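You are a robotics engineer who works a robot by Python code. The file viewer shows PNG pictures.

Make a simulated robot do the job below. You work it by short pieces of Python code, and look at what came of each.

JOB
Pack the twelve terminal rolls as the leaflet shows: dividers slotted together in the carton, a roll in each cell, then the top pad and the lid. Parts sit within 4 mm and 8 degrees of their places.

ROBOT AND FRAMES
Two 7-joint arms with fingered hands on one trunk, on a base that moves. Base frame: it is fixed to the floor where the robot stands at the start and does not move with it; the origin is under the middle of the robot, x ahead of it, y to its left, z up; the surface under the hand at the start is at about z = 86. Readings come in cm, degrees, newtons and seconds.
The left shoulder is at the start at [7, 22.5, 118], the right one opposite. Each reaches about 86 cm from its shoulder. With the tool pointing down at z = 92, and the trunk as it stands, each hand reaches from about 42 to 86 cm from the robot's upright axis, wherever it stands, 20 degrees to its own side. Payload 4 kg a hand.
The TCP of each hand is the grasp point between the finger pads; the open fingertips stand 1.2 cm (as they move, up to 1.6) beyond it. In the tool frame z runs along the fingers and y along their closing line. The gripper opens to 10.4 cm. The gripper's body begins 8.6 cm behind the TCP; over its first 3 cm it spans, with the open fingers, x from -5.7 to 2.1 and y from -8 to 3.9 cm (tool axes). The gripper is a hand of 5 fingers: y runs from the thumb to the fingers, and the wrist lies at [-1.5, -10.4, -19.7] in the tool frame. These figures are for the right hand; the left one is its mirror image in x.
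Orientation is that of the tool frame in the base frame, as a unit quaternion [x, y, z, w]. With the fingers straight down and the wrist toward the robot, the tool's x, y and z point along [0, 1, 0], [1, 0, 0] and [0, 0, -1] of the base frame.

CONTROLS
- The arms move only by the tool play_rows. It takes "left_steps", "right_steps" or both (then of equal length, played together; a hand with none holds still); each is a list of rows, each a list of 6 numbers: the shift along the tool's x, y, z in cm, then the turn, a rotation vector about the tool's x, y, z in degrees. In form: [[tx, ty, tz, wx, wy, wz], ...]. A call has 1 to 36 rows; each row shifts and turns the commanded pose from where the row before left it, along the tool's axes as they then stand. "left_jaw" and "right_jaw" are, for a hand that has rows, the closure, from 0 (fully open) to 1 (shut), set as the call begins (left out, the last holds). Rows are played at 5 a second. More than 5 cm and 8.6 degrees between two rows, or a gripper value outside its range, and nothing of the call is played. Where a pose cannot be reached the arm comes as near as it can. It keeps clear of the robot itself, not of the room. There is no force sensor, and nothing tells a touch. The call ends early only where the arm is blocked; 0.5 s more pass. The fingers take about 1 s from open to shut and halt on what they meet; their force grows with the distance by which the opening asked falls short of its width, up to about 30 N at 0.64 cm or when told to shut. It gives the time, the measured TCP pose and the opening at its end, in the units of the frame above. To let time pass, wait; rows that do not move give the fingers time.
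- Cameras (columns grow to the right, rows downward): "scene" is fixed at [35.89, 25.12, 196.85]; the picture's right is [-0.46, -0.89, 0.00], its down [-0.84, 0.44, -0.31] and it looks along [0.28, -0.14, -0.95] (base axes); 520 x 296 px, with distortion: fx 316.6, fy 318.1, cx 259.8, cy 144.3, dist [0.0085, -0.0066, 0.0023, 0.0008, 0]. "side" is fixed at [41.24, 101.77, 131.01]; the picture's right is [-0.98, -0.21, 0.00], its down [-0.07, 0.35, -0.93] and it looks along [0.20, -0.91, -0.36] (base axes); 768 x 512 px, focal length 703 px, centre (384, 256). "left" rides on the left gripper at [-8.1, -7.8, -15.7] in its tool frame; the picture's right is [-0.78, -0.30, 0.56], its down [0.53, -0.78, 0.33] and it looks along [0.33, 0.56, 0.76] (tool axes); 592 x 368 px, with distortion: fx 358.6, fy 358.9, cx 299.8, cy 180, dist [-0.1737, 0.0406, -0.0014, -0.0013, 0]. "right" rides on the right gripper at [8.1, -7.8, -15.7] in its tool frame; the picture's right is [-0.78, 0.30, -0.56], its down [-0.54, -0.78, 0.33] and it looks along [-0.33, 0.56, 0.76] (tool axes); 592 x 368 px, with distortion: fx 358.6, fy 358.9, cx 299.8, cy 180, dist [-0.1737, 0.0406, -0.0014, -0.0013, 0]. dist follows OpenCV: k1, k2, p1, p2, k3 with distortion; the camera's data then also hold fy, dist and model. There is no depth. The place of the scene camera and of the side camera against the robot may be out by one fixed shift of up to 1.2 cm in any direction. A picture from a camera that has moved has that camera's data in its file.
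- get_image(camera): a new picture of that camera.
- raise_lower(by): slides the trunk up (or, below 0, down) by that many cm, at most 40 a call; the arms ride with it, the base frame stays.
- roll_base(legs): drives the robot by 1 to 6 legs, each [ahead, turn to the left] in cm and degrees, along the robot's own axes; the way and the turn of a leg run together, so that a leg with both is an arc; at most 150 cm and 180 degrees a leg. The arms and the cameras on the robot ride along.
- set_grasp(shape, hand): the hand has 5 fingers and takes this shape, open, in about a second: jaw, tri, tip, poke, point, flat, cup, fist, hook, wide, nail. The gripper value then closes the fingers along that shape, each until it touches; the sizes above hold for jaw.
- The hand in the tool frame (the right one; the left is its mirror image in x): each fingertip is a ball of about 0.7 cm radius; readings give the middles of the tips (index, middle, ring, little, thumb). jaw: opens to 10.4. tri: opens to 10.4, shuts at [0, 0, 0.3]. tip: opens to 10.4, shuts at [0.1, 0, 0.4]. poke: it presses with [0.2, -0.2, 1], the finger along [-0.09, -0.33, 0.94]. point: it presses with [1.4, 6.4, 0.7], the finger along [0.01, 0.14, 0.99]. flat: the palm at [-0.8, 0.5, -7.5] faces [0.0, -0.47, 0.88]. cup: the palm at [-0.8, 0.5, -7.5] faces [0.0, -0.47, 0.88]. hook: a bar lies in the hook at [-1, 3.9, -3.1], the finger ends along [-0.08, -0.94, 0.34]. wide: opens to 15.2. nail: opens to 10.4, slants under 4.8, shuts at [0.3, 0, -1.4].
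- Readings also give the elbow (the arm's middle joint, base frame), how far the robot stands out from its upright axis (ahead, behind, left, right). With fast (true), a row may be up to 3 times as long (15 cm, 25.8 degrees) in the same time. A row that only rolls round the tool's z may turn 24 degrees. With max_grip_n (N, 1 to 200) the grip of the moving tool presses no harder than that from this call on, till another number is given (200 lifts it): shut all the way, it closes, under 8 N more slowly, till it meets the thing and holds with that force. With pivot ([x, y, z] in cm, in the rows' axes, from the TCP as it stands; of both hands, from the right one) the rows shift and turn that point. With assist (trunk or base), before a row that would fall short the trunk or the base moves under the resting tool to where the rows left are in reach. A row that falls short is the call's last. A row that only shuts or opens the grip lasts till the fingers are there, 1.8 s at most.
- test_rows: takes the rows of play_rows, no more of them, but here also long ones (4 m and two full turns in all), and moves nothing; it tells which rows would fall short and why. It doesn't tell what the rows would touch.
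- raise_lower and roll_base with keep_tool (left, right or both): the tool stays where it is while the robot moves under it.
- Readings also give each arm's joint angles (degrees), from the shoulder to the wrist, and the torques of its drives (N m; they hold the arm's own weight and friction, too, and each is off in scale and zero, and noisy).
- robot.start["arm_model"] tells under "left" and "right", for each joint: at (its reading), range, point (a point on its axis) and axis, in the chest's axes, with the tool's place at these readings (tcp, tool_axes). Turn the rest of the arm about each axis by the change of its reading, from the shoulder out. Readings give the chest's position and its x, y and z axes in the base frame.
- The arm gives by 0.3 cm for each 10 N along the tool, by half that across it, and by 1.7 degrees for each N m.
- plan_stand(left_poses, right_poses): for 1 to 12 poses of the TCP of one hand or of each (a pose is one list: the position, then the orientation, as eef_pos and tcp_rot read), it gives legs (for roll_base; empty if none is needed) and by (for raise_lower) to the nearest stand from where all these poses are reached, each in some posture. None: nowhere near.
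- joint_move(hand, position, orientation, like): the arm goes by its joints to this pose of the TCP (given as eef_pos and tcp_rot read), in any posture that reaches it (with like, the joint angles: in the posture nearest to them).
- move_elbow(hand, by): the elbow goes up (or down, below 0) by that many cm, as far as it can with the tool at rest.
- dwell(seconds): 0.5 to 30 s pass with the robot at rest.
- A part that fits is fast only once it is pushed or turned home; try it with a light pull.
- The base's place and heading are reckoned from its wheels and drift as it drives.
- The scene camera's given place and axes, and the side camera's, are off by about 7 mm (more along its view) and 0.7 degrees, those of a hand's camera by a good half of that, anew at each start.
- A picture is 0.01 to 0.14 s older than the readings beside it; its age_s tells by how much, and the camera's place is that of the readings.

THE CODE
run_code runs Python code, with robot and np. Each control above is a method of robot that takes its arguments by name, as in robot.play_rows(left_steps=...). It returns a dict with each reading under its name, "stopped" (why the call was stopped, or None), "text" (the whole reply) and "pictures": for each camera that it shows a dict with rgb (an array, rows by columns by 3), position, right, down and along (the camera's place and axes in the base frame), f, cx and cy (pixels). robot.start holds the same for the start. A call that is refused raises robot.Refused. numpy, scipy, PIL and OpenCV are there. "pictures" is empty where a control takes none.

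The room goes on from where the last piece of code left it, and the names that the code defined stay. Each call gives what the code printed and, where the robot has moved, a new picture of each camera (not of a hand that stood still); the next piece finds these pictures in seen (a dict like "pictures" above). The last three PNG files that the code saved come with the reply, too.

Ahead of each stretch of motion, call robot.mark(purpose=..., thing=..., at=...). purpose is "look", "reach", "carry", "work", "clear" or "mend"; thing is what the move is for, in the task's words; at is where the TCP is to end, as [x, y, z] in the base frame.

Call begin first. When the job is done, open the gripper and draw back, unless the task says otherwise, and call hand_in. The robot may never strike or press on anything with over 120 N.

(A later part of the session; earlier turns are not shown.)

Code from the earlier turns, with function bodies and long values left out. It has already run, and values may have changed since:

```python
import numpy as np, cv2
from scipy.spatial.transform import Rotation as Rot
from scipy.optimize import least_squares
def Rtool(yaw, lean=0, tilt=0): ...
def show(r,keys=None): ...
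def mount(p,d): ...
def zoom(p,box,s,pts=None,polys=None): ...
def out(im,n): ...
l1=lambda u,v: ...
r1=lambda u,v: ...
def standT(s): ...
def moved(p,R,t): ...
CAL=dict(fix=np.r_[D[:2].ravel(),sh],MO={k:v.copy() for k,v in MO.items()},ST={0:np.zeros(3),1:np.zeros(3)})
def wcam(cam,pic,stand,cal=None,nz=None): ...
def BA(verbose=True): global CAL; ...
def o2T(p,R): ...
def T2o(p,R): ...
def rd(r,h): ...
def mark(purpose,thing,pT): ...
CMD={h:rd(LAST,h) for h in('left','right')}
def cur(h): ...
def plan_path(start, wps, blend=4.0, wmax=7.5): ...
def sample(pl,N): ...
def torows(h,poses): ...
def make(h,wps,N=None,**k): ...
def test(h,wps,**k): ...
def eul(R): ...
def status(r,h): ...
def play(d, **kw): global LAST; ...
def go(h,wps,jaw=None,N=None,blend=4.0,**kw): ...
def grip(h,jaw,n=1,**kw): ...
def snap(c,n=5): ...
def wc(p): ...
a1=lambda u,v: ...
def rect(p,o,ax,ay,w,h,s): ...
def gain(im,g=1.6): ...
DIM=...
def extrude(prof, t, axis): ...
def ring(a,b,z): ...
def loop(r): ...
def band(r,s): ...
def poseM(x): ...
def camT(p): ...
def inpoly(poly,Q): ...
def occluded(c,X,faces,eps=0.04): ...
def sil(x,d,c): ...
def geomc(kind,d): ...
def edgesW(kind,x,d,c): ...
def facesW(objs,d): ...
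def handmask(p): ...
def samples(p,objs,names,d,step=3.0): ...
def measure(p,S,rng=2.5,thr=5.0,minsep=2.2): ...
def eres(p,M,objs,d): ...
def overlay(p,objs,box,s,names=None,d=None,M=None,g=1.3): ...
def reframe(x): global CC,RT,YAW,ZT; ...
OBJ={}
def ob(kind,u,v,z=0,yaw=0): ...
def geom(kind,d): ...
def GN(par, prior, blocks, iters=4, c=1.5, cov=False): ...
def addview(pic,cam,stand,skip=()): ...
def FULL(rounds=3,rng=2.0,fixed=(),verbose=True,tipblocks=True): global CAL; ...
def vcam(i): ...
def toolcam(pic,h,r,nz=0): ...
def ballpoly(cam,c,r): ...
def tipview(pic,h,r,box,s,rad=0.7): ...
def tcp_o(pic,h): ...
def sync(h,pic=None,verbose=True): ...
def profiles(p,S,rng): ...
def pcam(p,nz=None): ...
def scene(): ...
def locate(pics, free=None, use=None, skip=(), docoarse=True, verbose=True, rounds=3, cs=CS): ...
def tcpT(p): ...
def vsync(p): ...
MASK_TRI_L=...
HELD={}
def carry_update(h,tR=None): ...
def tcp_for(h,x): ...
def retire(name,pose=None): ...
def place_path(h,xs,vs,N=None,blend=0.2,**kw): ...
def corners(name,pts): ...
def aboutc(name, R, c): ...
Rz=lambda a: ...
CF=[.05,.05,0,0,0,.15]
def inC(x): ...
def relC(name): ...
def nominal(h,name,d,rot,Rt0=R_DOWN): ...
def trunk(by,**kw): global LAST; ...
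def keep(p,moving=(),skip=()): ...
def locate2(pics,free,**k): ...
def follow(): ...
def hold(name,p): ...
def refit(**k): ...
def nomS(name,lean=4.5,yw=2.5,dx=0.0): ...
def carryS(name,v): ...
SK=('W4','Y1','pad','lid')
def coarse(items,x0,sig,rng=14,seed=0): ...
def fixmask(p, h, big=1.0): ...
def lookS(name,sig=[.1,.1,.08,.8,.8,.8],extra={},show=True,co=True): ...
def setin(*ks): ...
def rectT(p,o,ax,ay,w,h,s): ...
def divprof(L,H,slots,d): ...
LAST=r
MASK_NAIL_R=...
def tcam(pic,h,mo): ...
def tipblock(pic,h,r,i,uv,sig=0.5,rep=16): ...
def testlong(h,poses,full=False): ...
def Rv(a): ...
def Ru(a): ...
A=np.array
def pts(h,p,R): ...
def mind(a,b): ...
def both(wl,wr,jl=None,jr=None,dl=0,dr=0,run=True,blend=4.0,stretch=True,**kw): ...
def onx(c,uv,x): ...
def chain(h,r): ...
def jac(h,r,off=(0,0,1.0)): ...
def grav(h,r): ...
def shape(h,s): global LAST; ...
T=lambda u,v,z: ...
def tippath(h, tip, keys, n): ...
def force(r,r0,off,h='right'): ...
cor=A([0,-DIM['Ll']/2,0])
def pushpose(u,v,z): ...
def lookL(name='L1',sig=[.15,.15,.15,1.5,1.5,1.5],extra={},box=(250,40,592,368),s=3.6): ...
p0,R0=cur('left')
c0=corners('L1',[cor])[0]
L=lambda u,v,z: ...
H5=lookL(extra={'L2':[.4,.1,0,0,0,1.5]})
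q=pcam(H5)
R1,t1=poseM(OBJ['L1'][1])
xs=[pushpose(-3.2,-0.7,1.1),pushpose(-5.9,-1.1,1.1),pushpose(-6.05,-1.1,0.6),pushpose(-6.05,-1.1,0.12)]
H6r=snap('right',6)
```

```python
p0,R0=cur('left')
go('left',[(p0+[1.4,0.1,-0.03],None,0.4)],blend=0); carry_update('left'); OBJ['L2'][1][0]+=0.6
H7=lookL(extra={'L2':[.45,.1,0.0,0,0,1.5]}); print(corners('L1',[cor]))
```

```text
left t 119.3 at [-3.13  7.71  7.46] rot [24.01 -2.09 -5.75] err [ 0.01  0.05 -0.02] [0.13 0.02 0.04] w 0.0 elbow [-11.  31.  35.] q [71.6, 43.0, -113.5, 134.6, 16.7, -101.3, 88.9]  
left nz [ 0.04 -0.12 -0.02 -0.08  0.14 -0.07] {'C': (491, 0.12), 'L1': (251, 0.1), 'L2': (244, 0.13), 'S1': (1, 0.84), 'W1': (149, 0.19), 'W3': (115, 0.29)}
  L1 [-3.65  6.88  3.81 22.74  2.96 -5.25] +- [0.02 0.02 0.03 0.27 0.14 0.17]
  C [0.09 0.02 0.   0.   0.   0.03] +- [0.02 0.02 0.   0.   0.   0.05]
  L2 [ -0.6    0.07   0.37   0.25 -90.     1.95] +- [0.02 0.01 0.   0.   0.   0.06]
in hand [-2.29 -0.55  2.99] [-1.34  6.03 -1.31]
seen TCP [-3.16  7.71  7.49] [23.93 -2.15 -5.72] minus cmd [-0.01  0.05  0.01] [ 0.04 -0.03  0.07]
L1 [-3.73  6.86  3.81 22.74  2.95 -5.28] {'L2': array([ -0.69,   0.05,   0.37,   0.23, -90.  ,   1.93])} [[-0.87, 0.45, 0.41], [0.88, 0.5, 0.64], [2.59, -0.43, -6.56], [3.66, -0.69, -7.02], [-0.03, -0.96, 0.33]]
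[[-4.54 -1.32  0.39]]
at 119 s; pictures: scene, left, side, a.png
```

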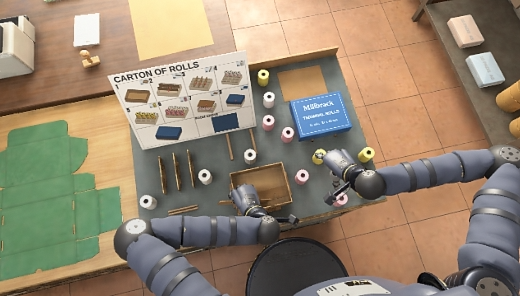

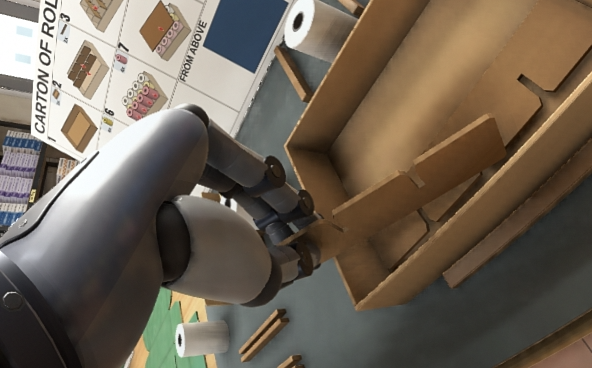

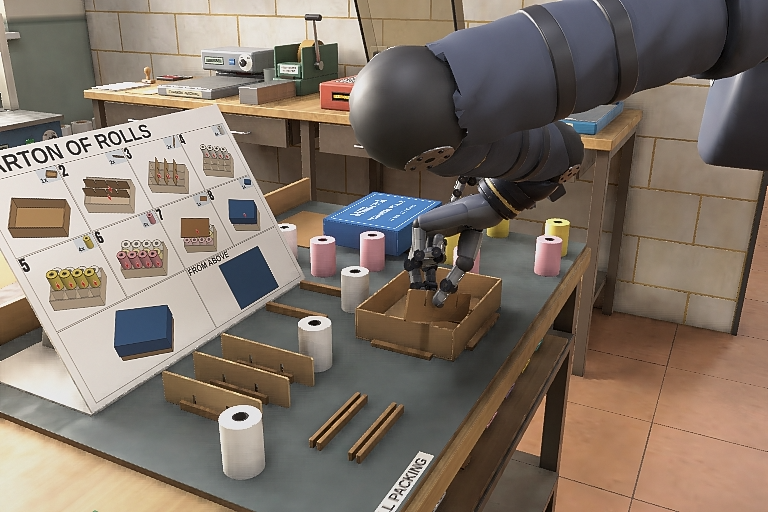

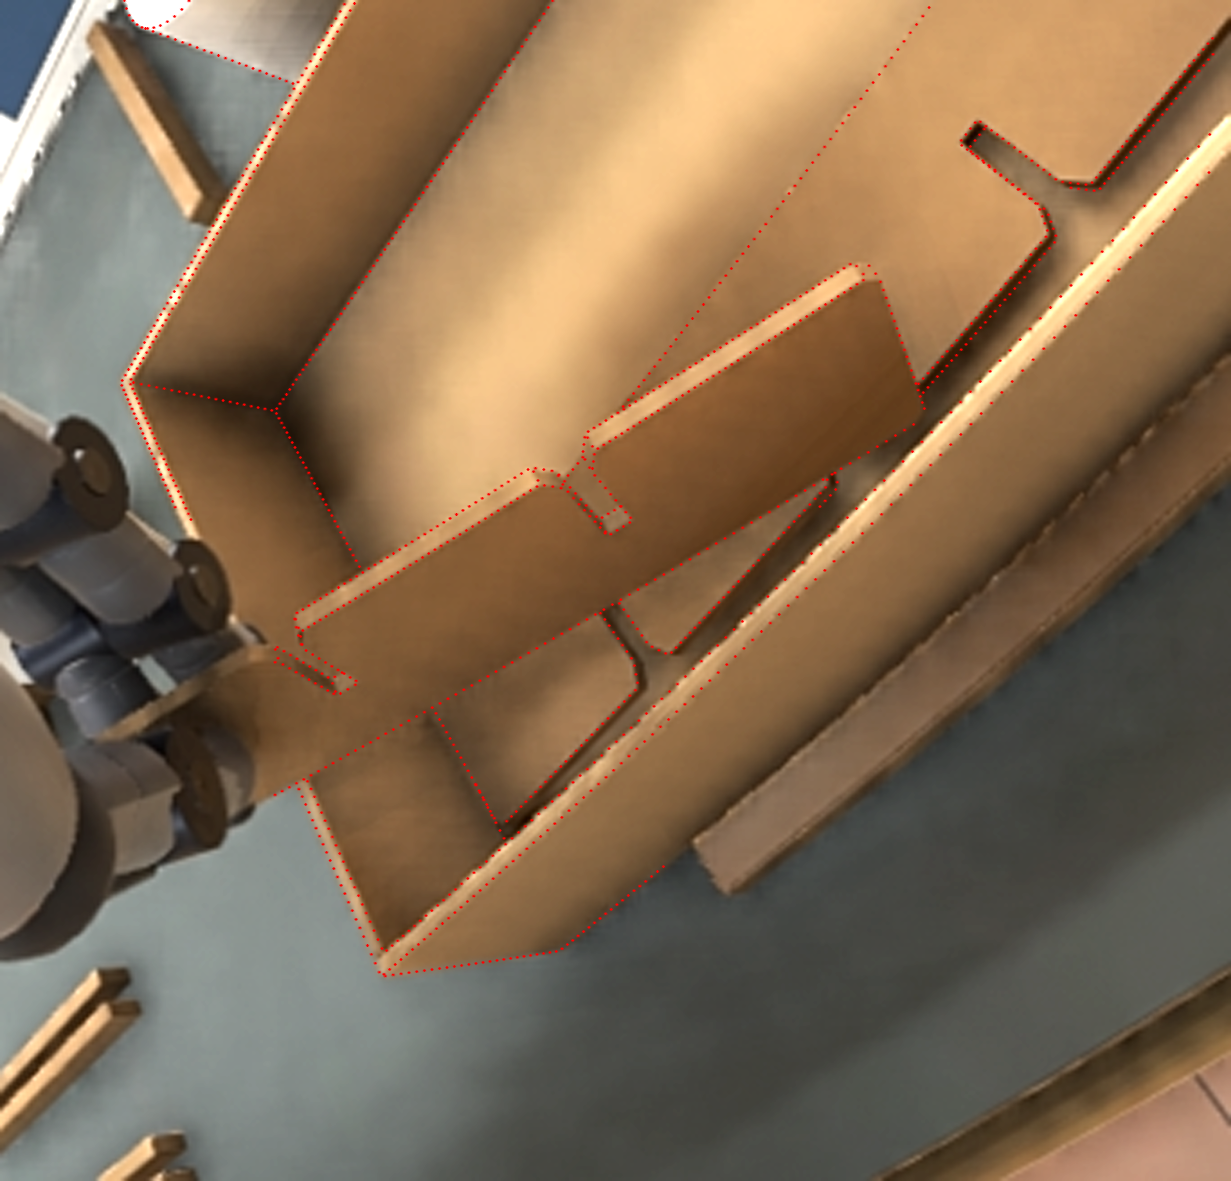

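```python
RP=Rz(-3)@Rv(2)@Ru(29)
ue=lambda v:corners('L2',[[0,v,DIM['H']]])[0,0]
print(ue(1.0))
xs=[pushpose(-4.85,-1.0,0.5),pushpose(-4.85,0.45,0.45),pushpose(-4.75,0.45,0.17),pushpose(-3.05,0.45,0.08)]
place_path('left',xs,[0.5,0.8,0.3,0.4],blend=0.1); OBJ['L2'][1][0]+=1.3; OBJ['L2'][1][5]=0
OBJ['L2']=('L',np.r_[OBJ['L2'][1][:3],np.degrees(Rot.from_matrix(Rv(-90)).as_rotvec())])
H8=snap('left',6); H8['mask']=MASK_TRI_L
def flatfit(pics,s=0.4,extra={}):
    # flat divider: fit u, v and yaw
    locate2(pics,free={'C':CF,'L2':[s,.1,0,0,0,0.001],**extra},skip=SK)
def yawflat(): R=poseM(relC('L2'))[0]; return np.degrees(np.arctan2(-R[0,1],R[1,1]))
H8=lookL(extra={'L2':[.45,.1,0.0,0,0,2]}); print(corners('L1',[cor]),yawflat())
```

```text
-4.383018676397741
left t 121.8 at [-2.28  8.53  8.22] rot [30.45 -3.78 -5.08] err [-0.12 -0.14  0.05] [ 0.08  0.1  -0.23] w 0.0 elbow [-9. 30. 35.] q [72.8, 39.8, -114.6, 132.8, 17.2, -107.5, 87.6]  
left nz [-0.01 -0.09  0.02  0.02 -0.   -0.  ] {'C': (496, 0.12), 'L1': (252, 0.12), 'L2': (225, 0.2), 'W1': (138, 0.2), 'W2': (12, 0.21), 'W3': (81, 0.19)}
  L1 [-2.7   8.23  4.4  28.45  3.81 -4.13] +- [0.02 0.02 0.03 0.26 0.16 0.17]
  C [0.09 0.   0.   0.   0.   0.12] +- [0.02 0.02 0.   0.   0.   0.05]
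  L2 [  0.5   -0.02   0.37   0.   -90.    -1.98] +- [0.02 0.01 0.   0.   0.   0.07]
in hand [-2.29 -0.7   2.97] [-2.02  8.19 -2.39]
seen TCP [-2.2   8.66  8.16] [30.35 -3.65 -4.98] minus cmd [-0.04 -0.01 -0.01] [ 0.    0.24 -0.13]
L1 [-2.78  8.23  4.4  28.45  3.78 -4.25] {'L2': array([  0.41,  -0.02,   0.37,  -0.09, -90.  ,  -2.07])} [[-0.98, 0.35, 0.39], [0.88, 0.5, 0.64], [2.59, -0.43, -6.56], [3.66, -0.69, -7.02], [-0.03, -0.96, 0.33]]
[[-3.46  0.41  0.18]] -1.3745838611061694
at 122 s; pictures: scene, left, side, a.png
```

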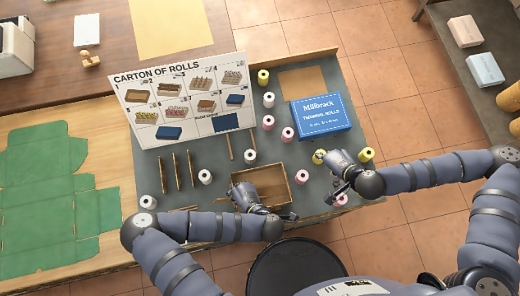

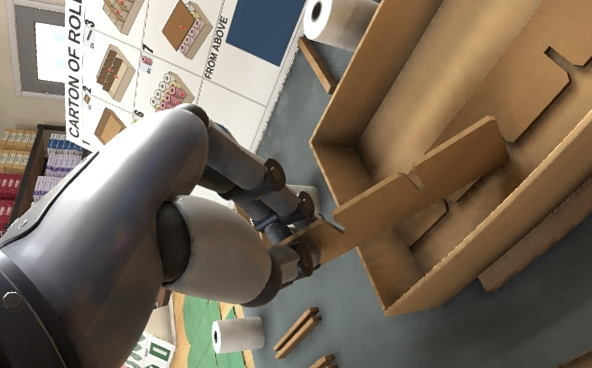

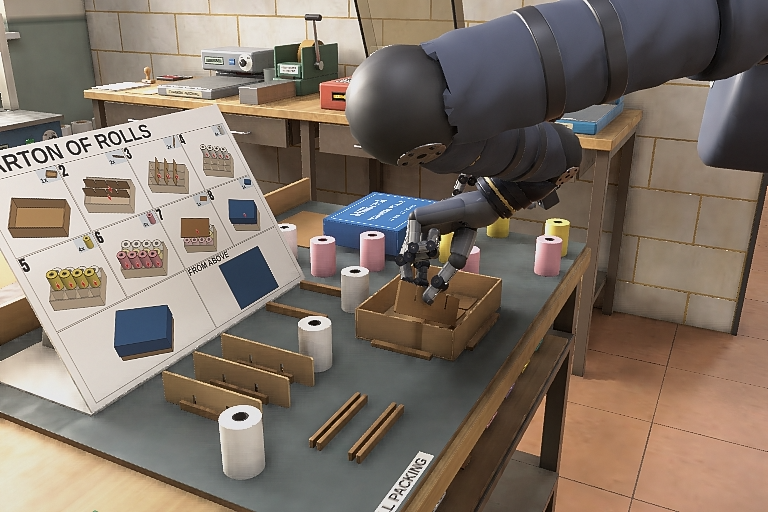

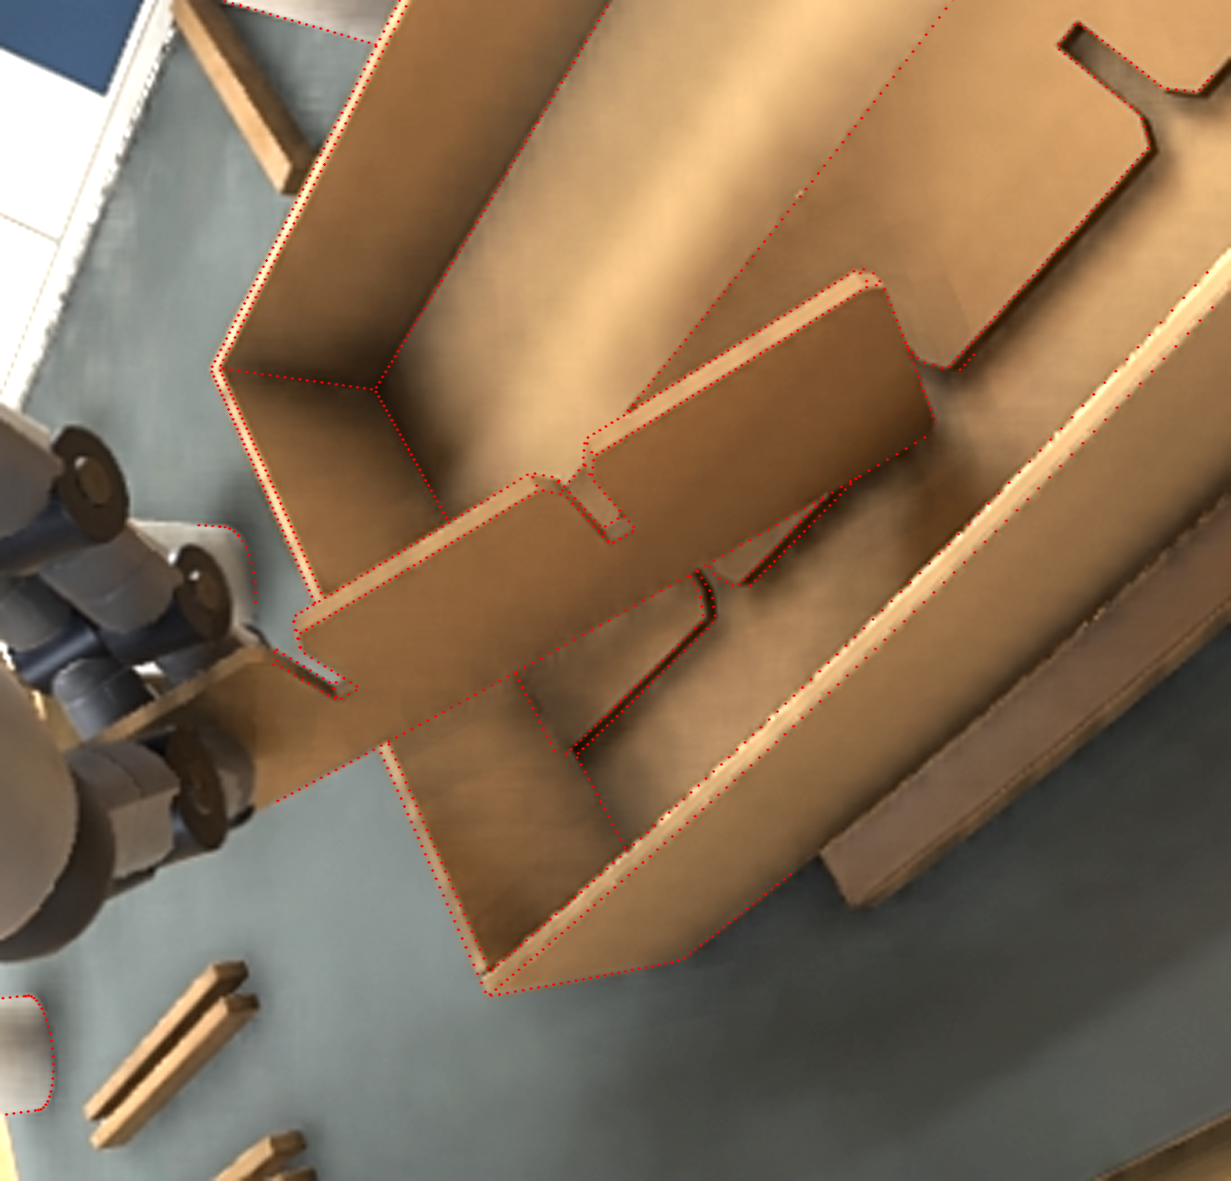

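```python
def flatfit(pics,name='L2',z=0.38):
    R=poseM(OBJ[name][1])[0]; x=np.r_[OBJ[name][1][:2],np.degrees(np.arctan2(-R[0,1],R[1,1]))]
    P=lambda x:np.r_[x[0],x[1],z,np.degrees(Rot.from_matrix(Rz(x[2])@Rv(-90)).as_rotvec())]
    for it in range(4):
        OBJ[name]=('L',P(x)); Ms=[(pcam(p),measure(pcam(p),samples(pcam(p),scene(),[name],DIM,2.0),rng=2.5 if it<2 else 1.5)) for p in pics]
        s=least_squares(lambda x:np.concatenate([eres(q,M,{name:('L',P(x))},DIM) for q,M in Ms if M]),x,loss='soft_l1',f_scale=0.3); x=s.x
    OBJ[name]=('L',P(x)); c=OBJ['C'][1]; print('flat',x,'rel',x-[c[0],c[1],c[5]],'med',np.median(abs(s.fun)).round(2),len(s.fun))
flatfit([H8])
RP=Rz(-3)@Rv(2)@Ru(28)
xs=[pushpose(-3.75,0.1,0.35),pushpose(-3.75,-1.3,0.35),pushpose(-3.6,-1.3,0.17),pushpose(-2.05,-1.3,0.1)]
place_path('left',xs,[0.5,0.8,0.3,0.4],blend=0.1); OBJ['L2'][1][0]+=1.1
H9=lookL(extra={'L2':[.45,.1,0.0,0,0,2]}); print(corners('L1',[cor])); flatfit([H9])
out(overlay(pcam(H9),scene(),(250,0,592,330),3.6),'a.png')
```

```text
flat [ 0.49 -0.06 -1.96] rel [ 0.4  -0.07 -2.08] med 0.15 299
left t 124.1 at [-1.13  7.23  8.11] rot [30.38 -6.67 -4.87] err [0.04 0.21 0.05] [ 0.25 -0.38  0.05] w 0.0 elbow [-9. 28. 34.] q [71.9, 36.5, -114.4, 130.3, 15.2, -108.8, 89.0]  
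left nz [ 0.09 -0.03 -0.01  0.02  0.03 -0.06] {'C': (530, 0.1), 'L1': (272, 0.13), 'L2': (234, 0.15), 'W1': (99, 0.23), 'W3': (126, 0.18)}
  L1 [-1.38  6.63  4.32 27.78  0.35 -3.75] +- [0.02 0.02 0.03 0.26 0.15 0.18]
  C [0.09 0.   0.   0.   0.   0.11] +- [0.02 0.02 0.   0.   0.   0.05]
  L2 [  2.02   0.     0.38  -1.54 -89.99   0.15] +- [0.02 0.01 0.   0.   0.   0.06]
in hand [-2.32 -0.67  2.93] [-2.51  7.5  -2.5 ]
seen TCP [-1.09  7.13  8.07] [30.34 -6.54 -4.97] minus cmd [0.07 0.11 0.01] [ 0.22 -0.24 -0.06]
L1 [-1.47  6.64  4.32 27.79  0.33 -3.85] {'L2': array([  1.93,  -0.  ,   0.38,  -1.63, -89.99,   0.07])} [[-0.98, 0.35, 0.39], [0.92, 0.55, 0.43], [2.59, -0.43, -6.56], [3.66, -0.69, -7.02], [-0.03, -0.96, 0.33]]
[[-1.96 -1.24  0.16]]
flat [ 2.02  0.03 -0.21] rel [ 1.93  0.03 -0.32] med 0.15 339
at 124 s; pictures: scene, left, side, a.png
```

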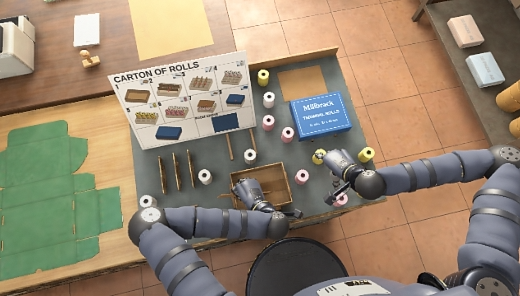

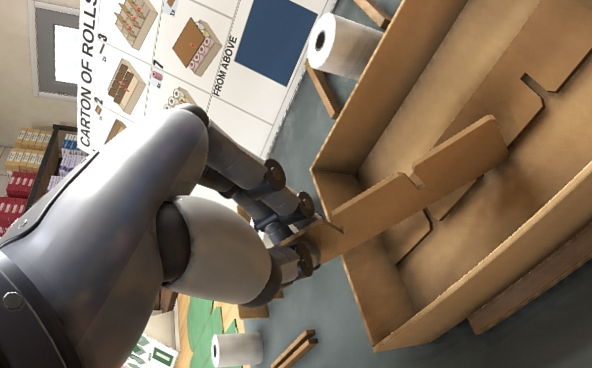

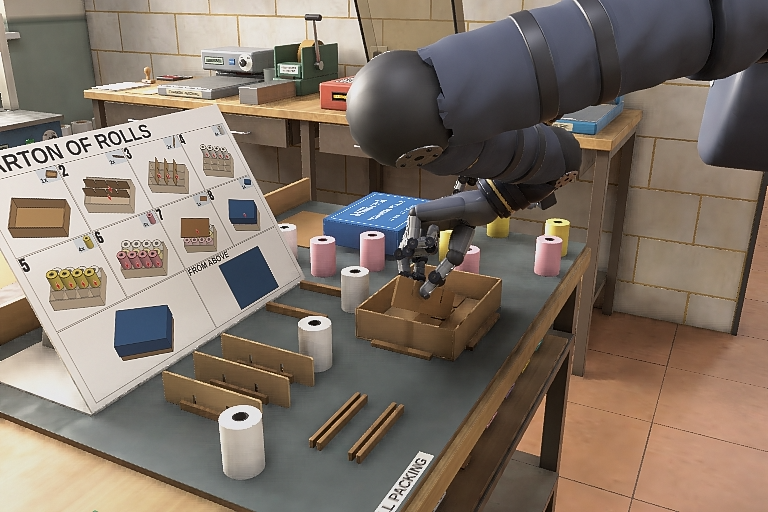

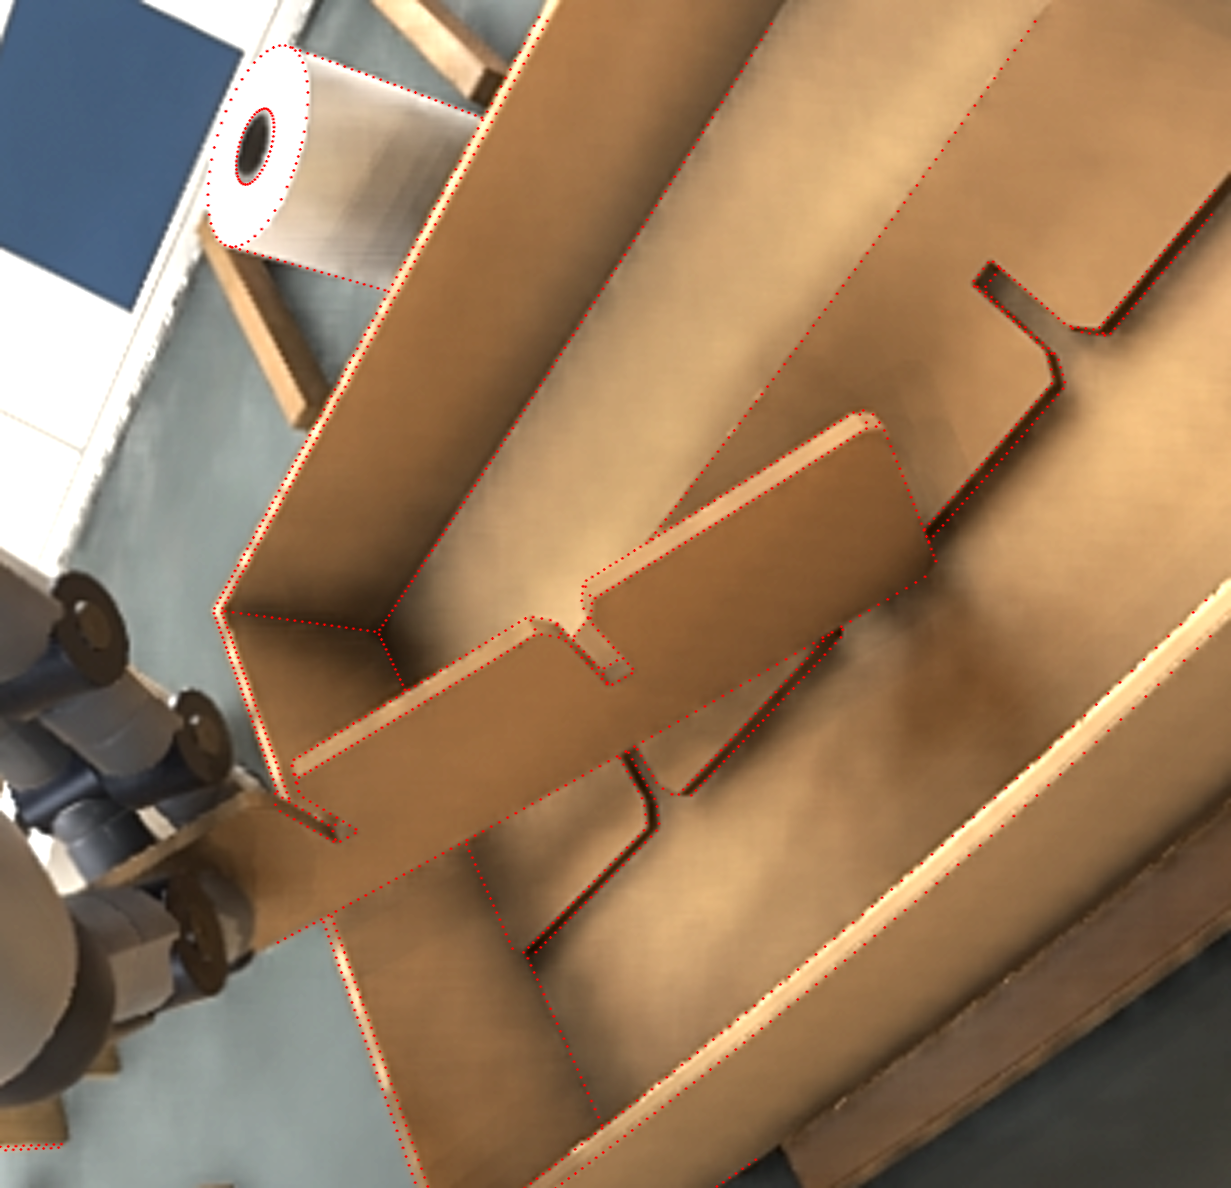

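```python
CMD['right']=rd(LAST,'right')
xs=[pushpose(-2.2,-1.3,1.2),pushpose(-1.8,-0.5,6.8),A([2.0,21.5,7.5,3,0,0]),A([2.3,22.8,3.0,0,0,0]),A([2.3,22.8,0.7,0,0,0]),A([2.3,22.8,0.03,0,0,0])]
wl=[tcp_for('left',x)+(v,b) for x,v,b in zip(xs,[1.0,2.5,4.0,2.5,1.2,0.4],[0.5,1.5,2,1,0.2,0])]
wr=[(A([0.0,-3.5,9.5]),Rtool(0),4.0,2.5),(A([0.09,-1.5,5.0]),Rtool(0),2.0)]
a,b=both(wl,wr,dr=7,run=False,stretch=False)
nm,d,Rr=HELD['left']
for (p,R),(q,Q) in zip(a,b): print(p.round(1),'corner',(p+R@d+R@Rr@cor).round(1),'mid',(p+R@d).round(1),'| right',q.round(1))
```

```text
17 rows ok 15 10 [12.6, 12.1, 10.9, 10.5, 13.6, 17.9, 22.5, 26.0, 26.5, 24.2, 21.1, 17.6, 14.9, 12.9, 11.5, 10.3, 9.9]
[-1.2  7.1  8.8] corner [-2.1 -1.3  0.9] mid [-1.6  6.6  5.1] | right [ -0.7 -21.2  11.7]
[-1.2  7.2 10. ] corner [-2.1 -1.2  2.1] mid [-1.6  6.7  6.3] | right [ -0.7 -21.2  11.7]
[-1.1  7.5 12.3] corner [-2.  -0.8  4.4] mid [-1.4  7.   8.5] | right [ -0.7 -21.2  11.7]
[-0.8  8.3 14.4] corner [-1.7 -0.1  6.5] mid [-1.2  7.8 10.6] | right [ -0.7 -21.2  11.7]
[-0.3 11.2 13.9] corner [-1.   2.1  6.7] mid [-0.6 10.3 10.2] | right [ -0.7 -21.2  11.7]
[ 0.5 14.8 13. ] corner [-0.1  5.   6.8] mid [ 0.2 13.6  9.4] | right [ -0.7 -21.2  11.7]
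[ 1.2 18.4 12. ] corner [0.7 8.1 6.8] mid [ 0.9 16.8  8.6] | right [ -0.7 -21.2  11.7]
[ 1.8 21.8 11.2] corner [ 1.6 11.   7. ] mid [ 1.6 19.9  7.9] | right [ -0.6 -20.4  11.6]
[ 2.2 23.7  9.7] corner [ 2.  12.8  6.1] mid [ 2.  21.7  6.5] | right [ -0.5 -18.3  11.3]
[ 2.4 24.6  7.5] corner [ 2.2 13.5  4.2] mid [ 2.2 22.4  4.4] | right [ -0.4 -15.1  10.9]
[ 2.5 24.9  6. ] corner [ 2.3 13.8  2.9] mid [ 2.3 22.7  2.9] | right [ -0.3 -11.4  10.5]
[ 2.5 25.   4.8] corner [ 2.3 13.9  1.7] mid [ 2.3 22.8  1.7] | right [-0.2 -7.9 10. ]
[ 2.5 25.   3.9] corner [ 2.3 13.9  0.8] mid [ 2.3 22.8  0.8] | right [-0.1 -5.   9.6]
[ 2.5 25.   3.5] corner [ 2.3 13.9  0.4] mid [ 2.3 22.8  0.4] | right [ 0.  -3.3  8.5]
[ 2.5 25.   3.1] corner [ 2.3 13.9  0. ] mid [ 2.3 22.8  0. ] | right [ 0.1 -2.4  7. ]
[ 2.5 25.   3.1] corner [ 2.3 13.9  0. ] mid [ 2.3 22.8  0. ] | right [ 0.1 -1.7  5.6]
[ 2.5 25.   3.1] corner [ 2.3 13.9  0. ] mid [ 2.3 22.8  0. ] | right [ 0.1 -1.5  5. ]
at 124 s; pictures: scene, side
```

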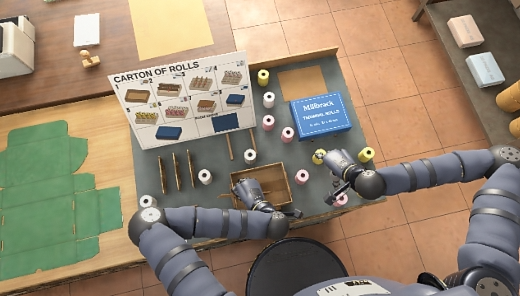

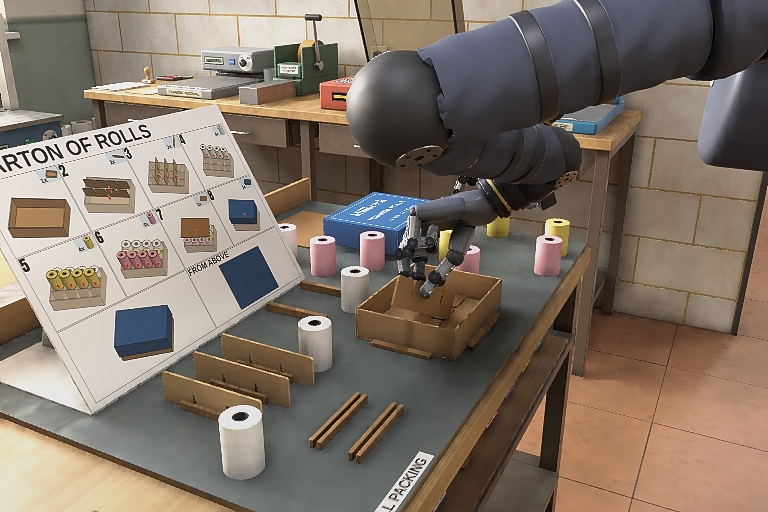

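```python
wr=[(A([0.0,-3.0,9.5]),Rtool(0),4.0,2.5),(A([0.09,-1.5,6.0]),Rtool(0),2.5,1),(A([0.09,-1.5,3.3]),Rtool(0),1.8)]
mark('mend','long divider',A([0.09,-1.5,-0.4]))
both(wl,wr,dr=7,jr=0.56,stretch=False); carry_update('left'); print(LAST['right_fingertips'])
J1=snap('right',6); J1['mask']=MASK_NAIL_R; J1s=snap('side',6)
locate2([J1],free={'C':CF},skip=SK+('L2','L1')); flatfit([J1]); t,R=vsync(J1)
tp=A(LAST['right_fingertips']); print([(t+R@c).round(2) for c in tp[[0,4]]])
out(overlay(pcam(J1),scene(),(0,0,592,368),2.3),'a.png')
c=tcam(J1,'right',CAL['MO']['right']); out(np.hstack([gain(zoom(c,box,11,polys=[ballpoly(c,tp[i],0.7)]),1.2) for i,box in((0,(300,150,360,210)),(4,(265,255,325,315)))]),'b.png')
```

```text
left t 128.6 at [ 2.45 25.16  3.27] rot [ 2.02 -7.53  2.67] err [-0.03  0.16  0.15] [-0.34  0.    0.28] w 0.0 elbow [-27.  43.  40.] q [68.9, 80.0, -113.6, 118.9, 2.2, -42.8, 94.3]  
right t 128.6 at [ 0.07 -1.29  3.38] rot [0.23 0.11 0.3 ] err [-0.02  0.21  0.08] [0.23 0.11 0.3 ] w 4.57 elbow [ -7. -34.  29.] q [64.6, 1.1, -103.2, 97.1, -153.8, 87.7, -77.3]  
[[0.12, 3.01, -1.38], [-0.93, -0.37, -4.66], [-2.48, -0.69, -5.54], [-3.61, -0.74, -6.25], [0.16, -3.15, -1.45]]
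right nz [-0.05  0.02  0.07 -0.1  -0.09  0.12] {'C': (626, 0.11), 'W2': (15, 0.28), 'W3': (124, 0.11), 'P1': (142, 0.27), 'P2': (54, 0.13)}
  C [ 0.11 -0.    0.    0.    0.   -0.02] +- [0.01 0.01 0.   0.   0.   0.05]
flat [ 2.2   0.04 -0.13] rel [ 2.09  0.05 -0.11] med 0.21 168
seen TCP [ 0.05 -1.25  3.41] [0.3  0.17 0.26] minus cmd [-0.04  0.25  0.11] [0.3  0.17 0.26]
[array([ 3.06, -1.13,  4.79]), array([-3.1 , -1.11,  4.87])]
at 129 s; pictures: scene, right, left, side, a.png, b.png
```

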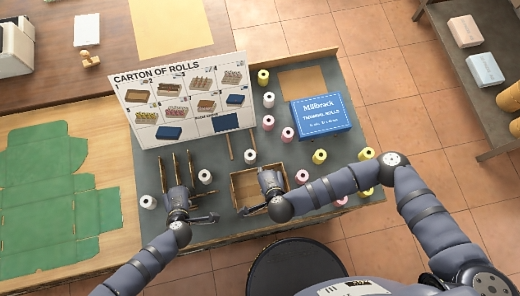

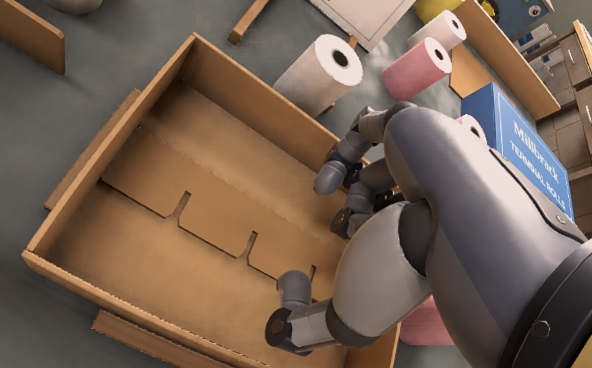

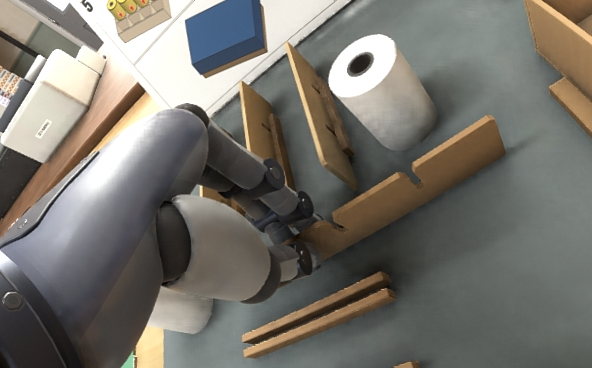

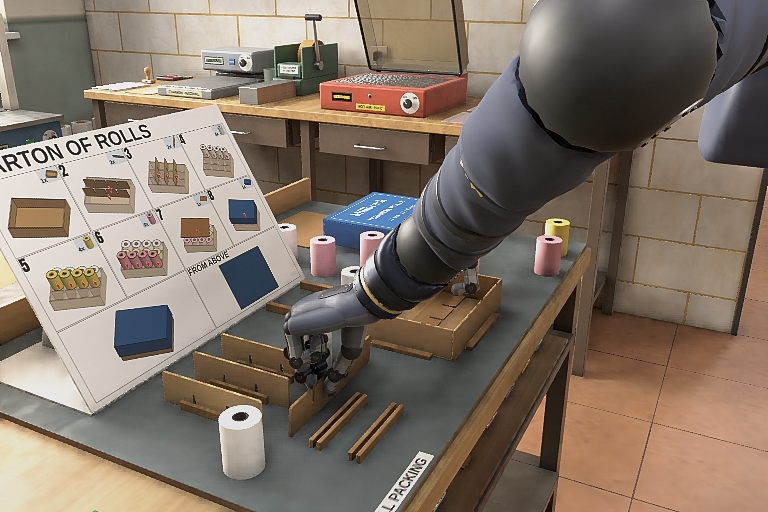

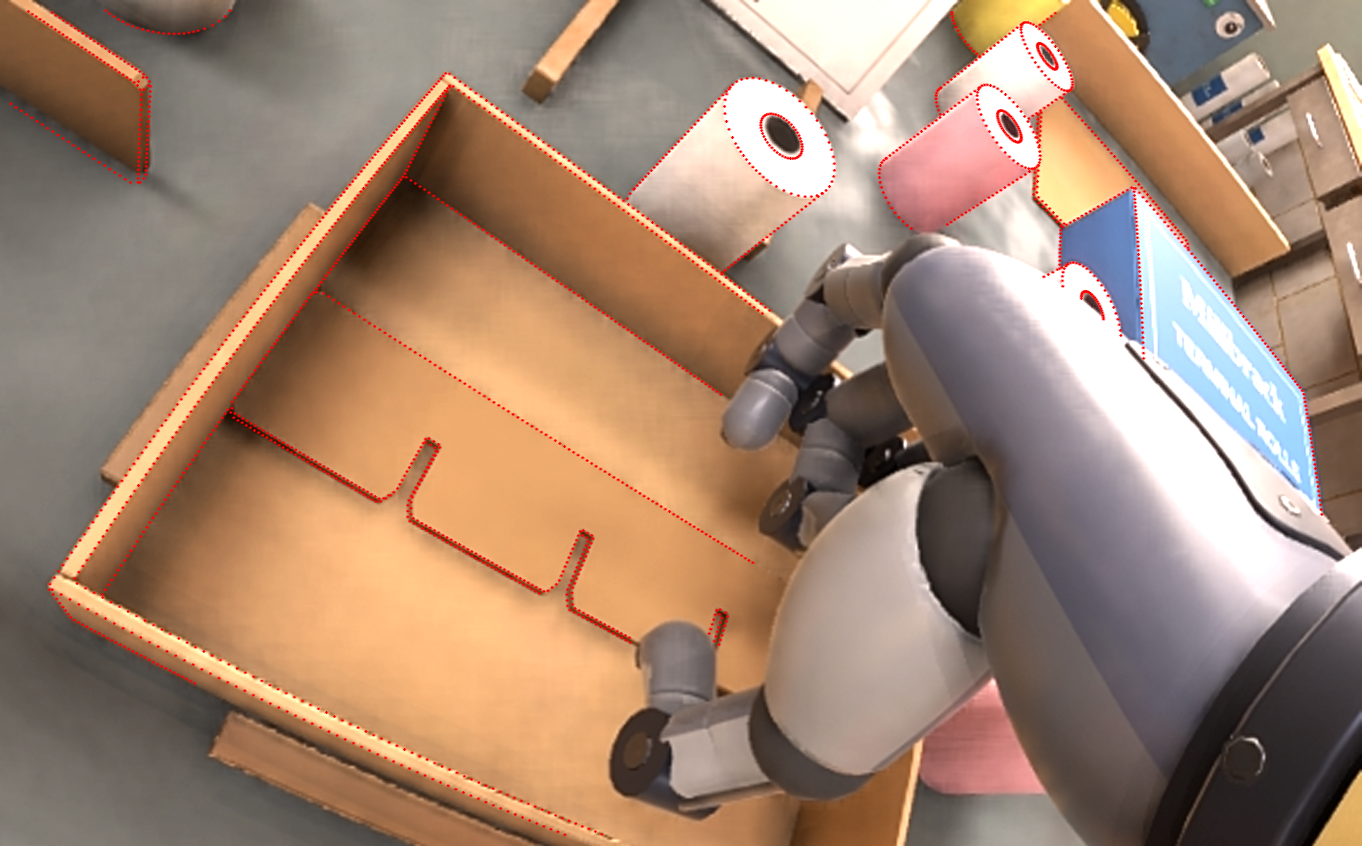

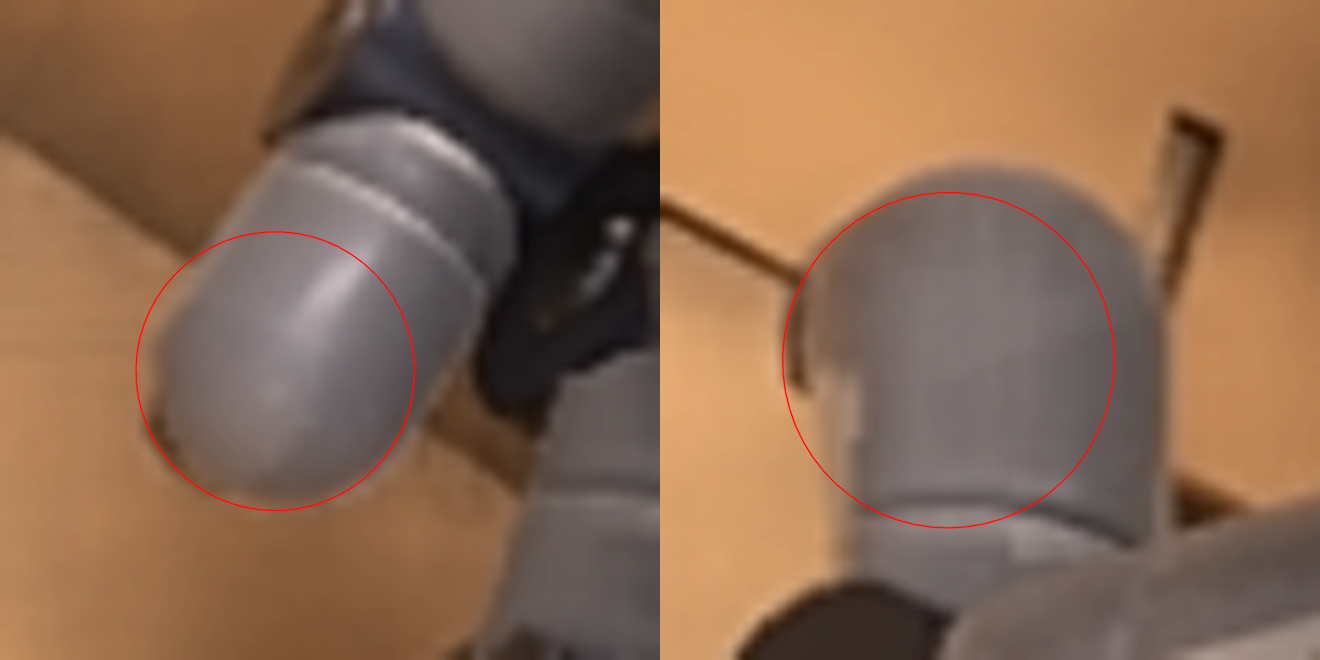

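```python
R0_=Rtool(0)
go('right',[(A([0.16,-1.5,2.3]),R0_,0.8,0.2),(A([0.16,-1.5,0.2]),R0_,0.8,0),(A([0.16,-1.5,-0.58]),R0_,0.3)],blend=0)
J2=snap('right',6); J2['mask']=MASK_NAIL_R
locate2([J2],free={'C':CF},skip=SK+('L2','L1')); flatfit([J2]); t,R=tcpT(J2); print(t,eul(R),LAST['right_fingertips']); force(J2['r'],J1['r'],(0,0,-0.7))
out(overlay(pcam(J2),scene(),(180,100,440,368),4.6),'a.png')
```

```text
right t 130.3 at [ 0.17 -1.64 -0.41] rot [-0.14 -0.18 -0.02] err [ 0.01 -0.14  0.17] [-0.14 -0.18 -0.02] w 4.57 elbow [ -8. -33.  27.] q [61.6, 0.7, -105.9, 92.9, -157.0, 84.5, -76.3]  
right nz [-0.04 -0.06  0.07 -0.01 -0.05  0.16] {'C': (576, 0.12), 'W3': (99, 0.17), 'P1': (158, 0.31), 'P2': (128, 0.14)}
  C [ 0.14 -0.01  0.    0.    0.   -0.06] +- [0.02 0.01 0.   0.   0.   0.05]
flat [ 2.21  0.05 -0.15] rel [ 2.07  0.06 -0.09] med 0.1 399
[ 0.11 -1.57 -0.47] [-0.05 -0.12 -0.05] [[0.12, 3.01, -1.38], [-0.93, -0.37, -4.66], [-2.48, -0.69, -5.54], [-3.61, -0.74, -6.25], [0.16, -3.15, -1.45]]
[-1.11 -0.13 -0.94 -0.42  0.18 -0.12  0.  ] force [ 0.4   0.64 -3.48] res [-0.03 -0.47 -0.1   0.04 -0.08  0.03  0.01]
at 130 s; pictures: scene, right, side, a.png
```

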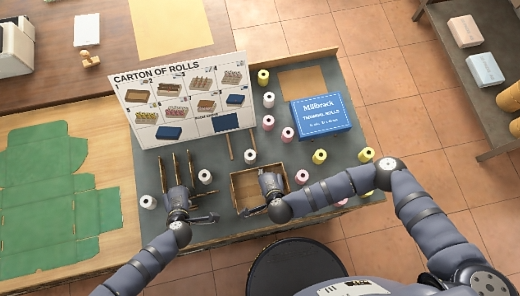

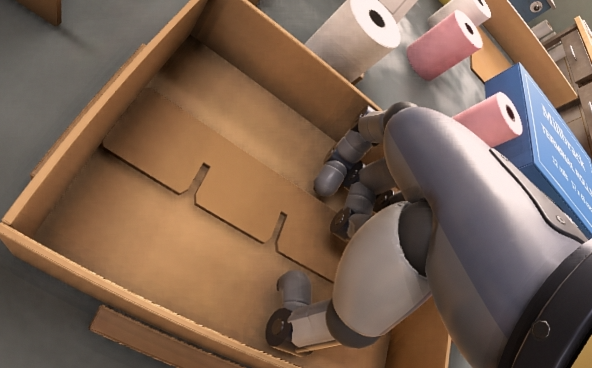

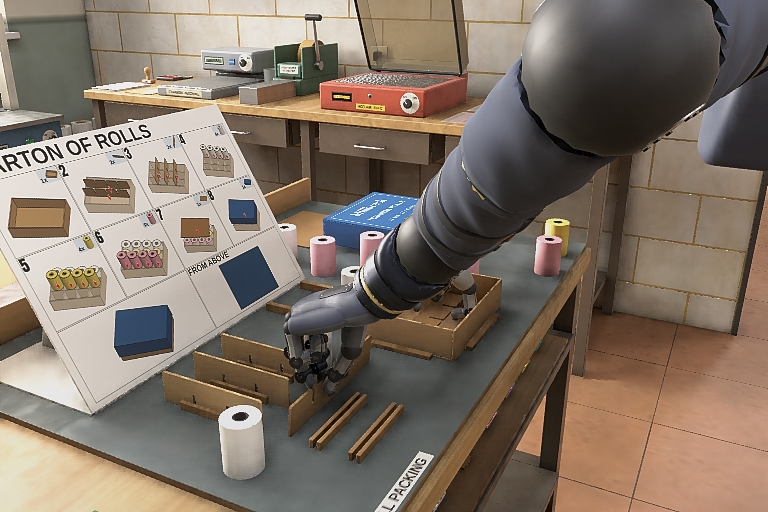

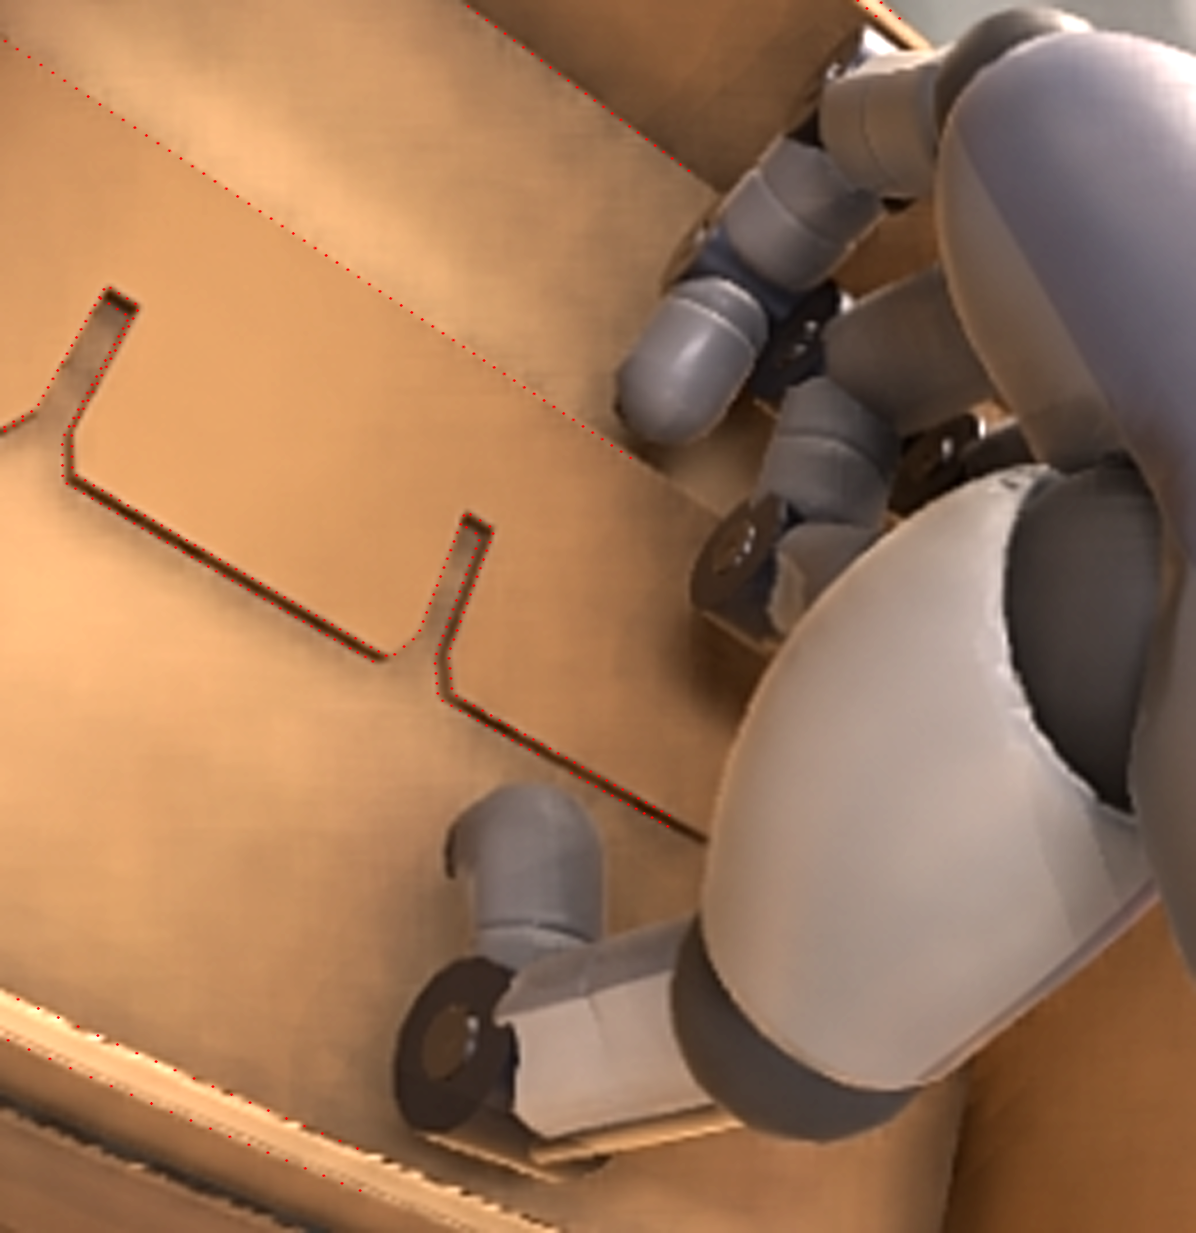

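```python
grip('right',1.0,max_grip_n=5); print(LAST['right_fingertips'])
J3=snap('right',6); J3['mask']=[[(300,200),(322,150),(355,108),(410,98),(470,130),(530,190),(592,238),(592,368),(262,368),(260,325),(274,295),(274,255),(305,250),(322,280),(326,270),(326,215)]]
OBJ['L2'][1][0]-=0.1
locate2([J3],free={'C':CF,'L2':[.2,.1,.15,1.5,1.5,1.5]},skip=SK+('L1',)); t,R=tcpT(J3); print(t,eul(R),corners('L2',[[0,s*8.9,z] for s in(1,-1) for z in(0,3.75)])); force(J3['r'],J1['r'],(0,0,-0.7))
out(overlay(pcam(J3),scene(),(80,60,440,368),3.6),'a.png'); out(gain(zoom(J3,(260,150,370,330),7),1.2),'b.png')
```

```text
right t 131.0 at [ 0.22 -1.59 -0.39] rot [-0.21 -0.27 -0.02] err [ 0.06 -0.09  0.19] [-0.21 -0.27 -0.02] w 3.47 elbow [ -8. -33.  27.] q [61.6, 0.7, -105.9, 92.9, -157.1, 84.5, -76.2]  
[[0.16, 2.38, -1.37], [-0.93, -0.37, -4.66], [-2.48, -0.69, -5.54], [-3.61, -0.74, -6.25], [0.19, -2.48, -1.52]]
right nz [-0.04 -0.06  0.07 -0.02 -0.05  0.15] {'C': (578, 0.11), 'L2': (285, 0.1), 'W3': (99, 0.17), 'P1': (158, 0.35), 'P2': (128, 0.18)}
  C [ 0.12 -0.01  0.    0.    0.   -0.05] +- [0.02 0.01 0.   0.   0.   0.05]
  L2 [  2.03   0.03   0.38   0.12 -89.99  -0.53] +- [0.02 0.01 0.02 0.37 0.26 0.16]
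[ 0.19 -1.59 -0.47] [-0.04 -0.23 -0.12] [[ 2.07  8.93  0.44]
 [-1.68  8.95  0.44]
 [ 1.99 -8.87  0.31]
 [-1.76 -8.85  0.31]]
[-1.72 -0.08 -1.28  0.62  0.45 -0.04  0.01] force [-2.2  -0.42 -2.01] res [-0.05  0.02 -0.23  0.2  -0.18  0.03  0.07]
at 131 s; pictures: scene, right, side, a.png, b.png
```

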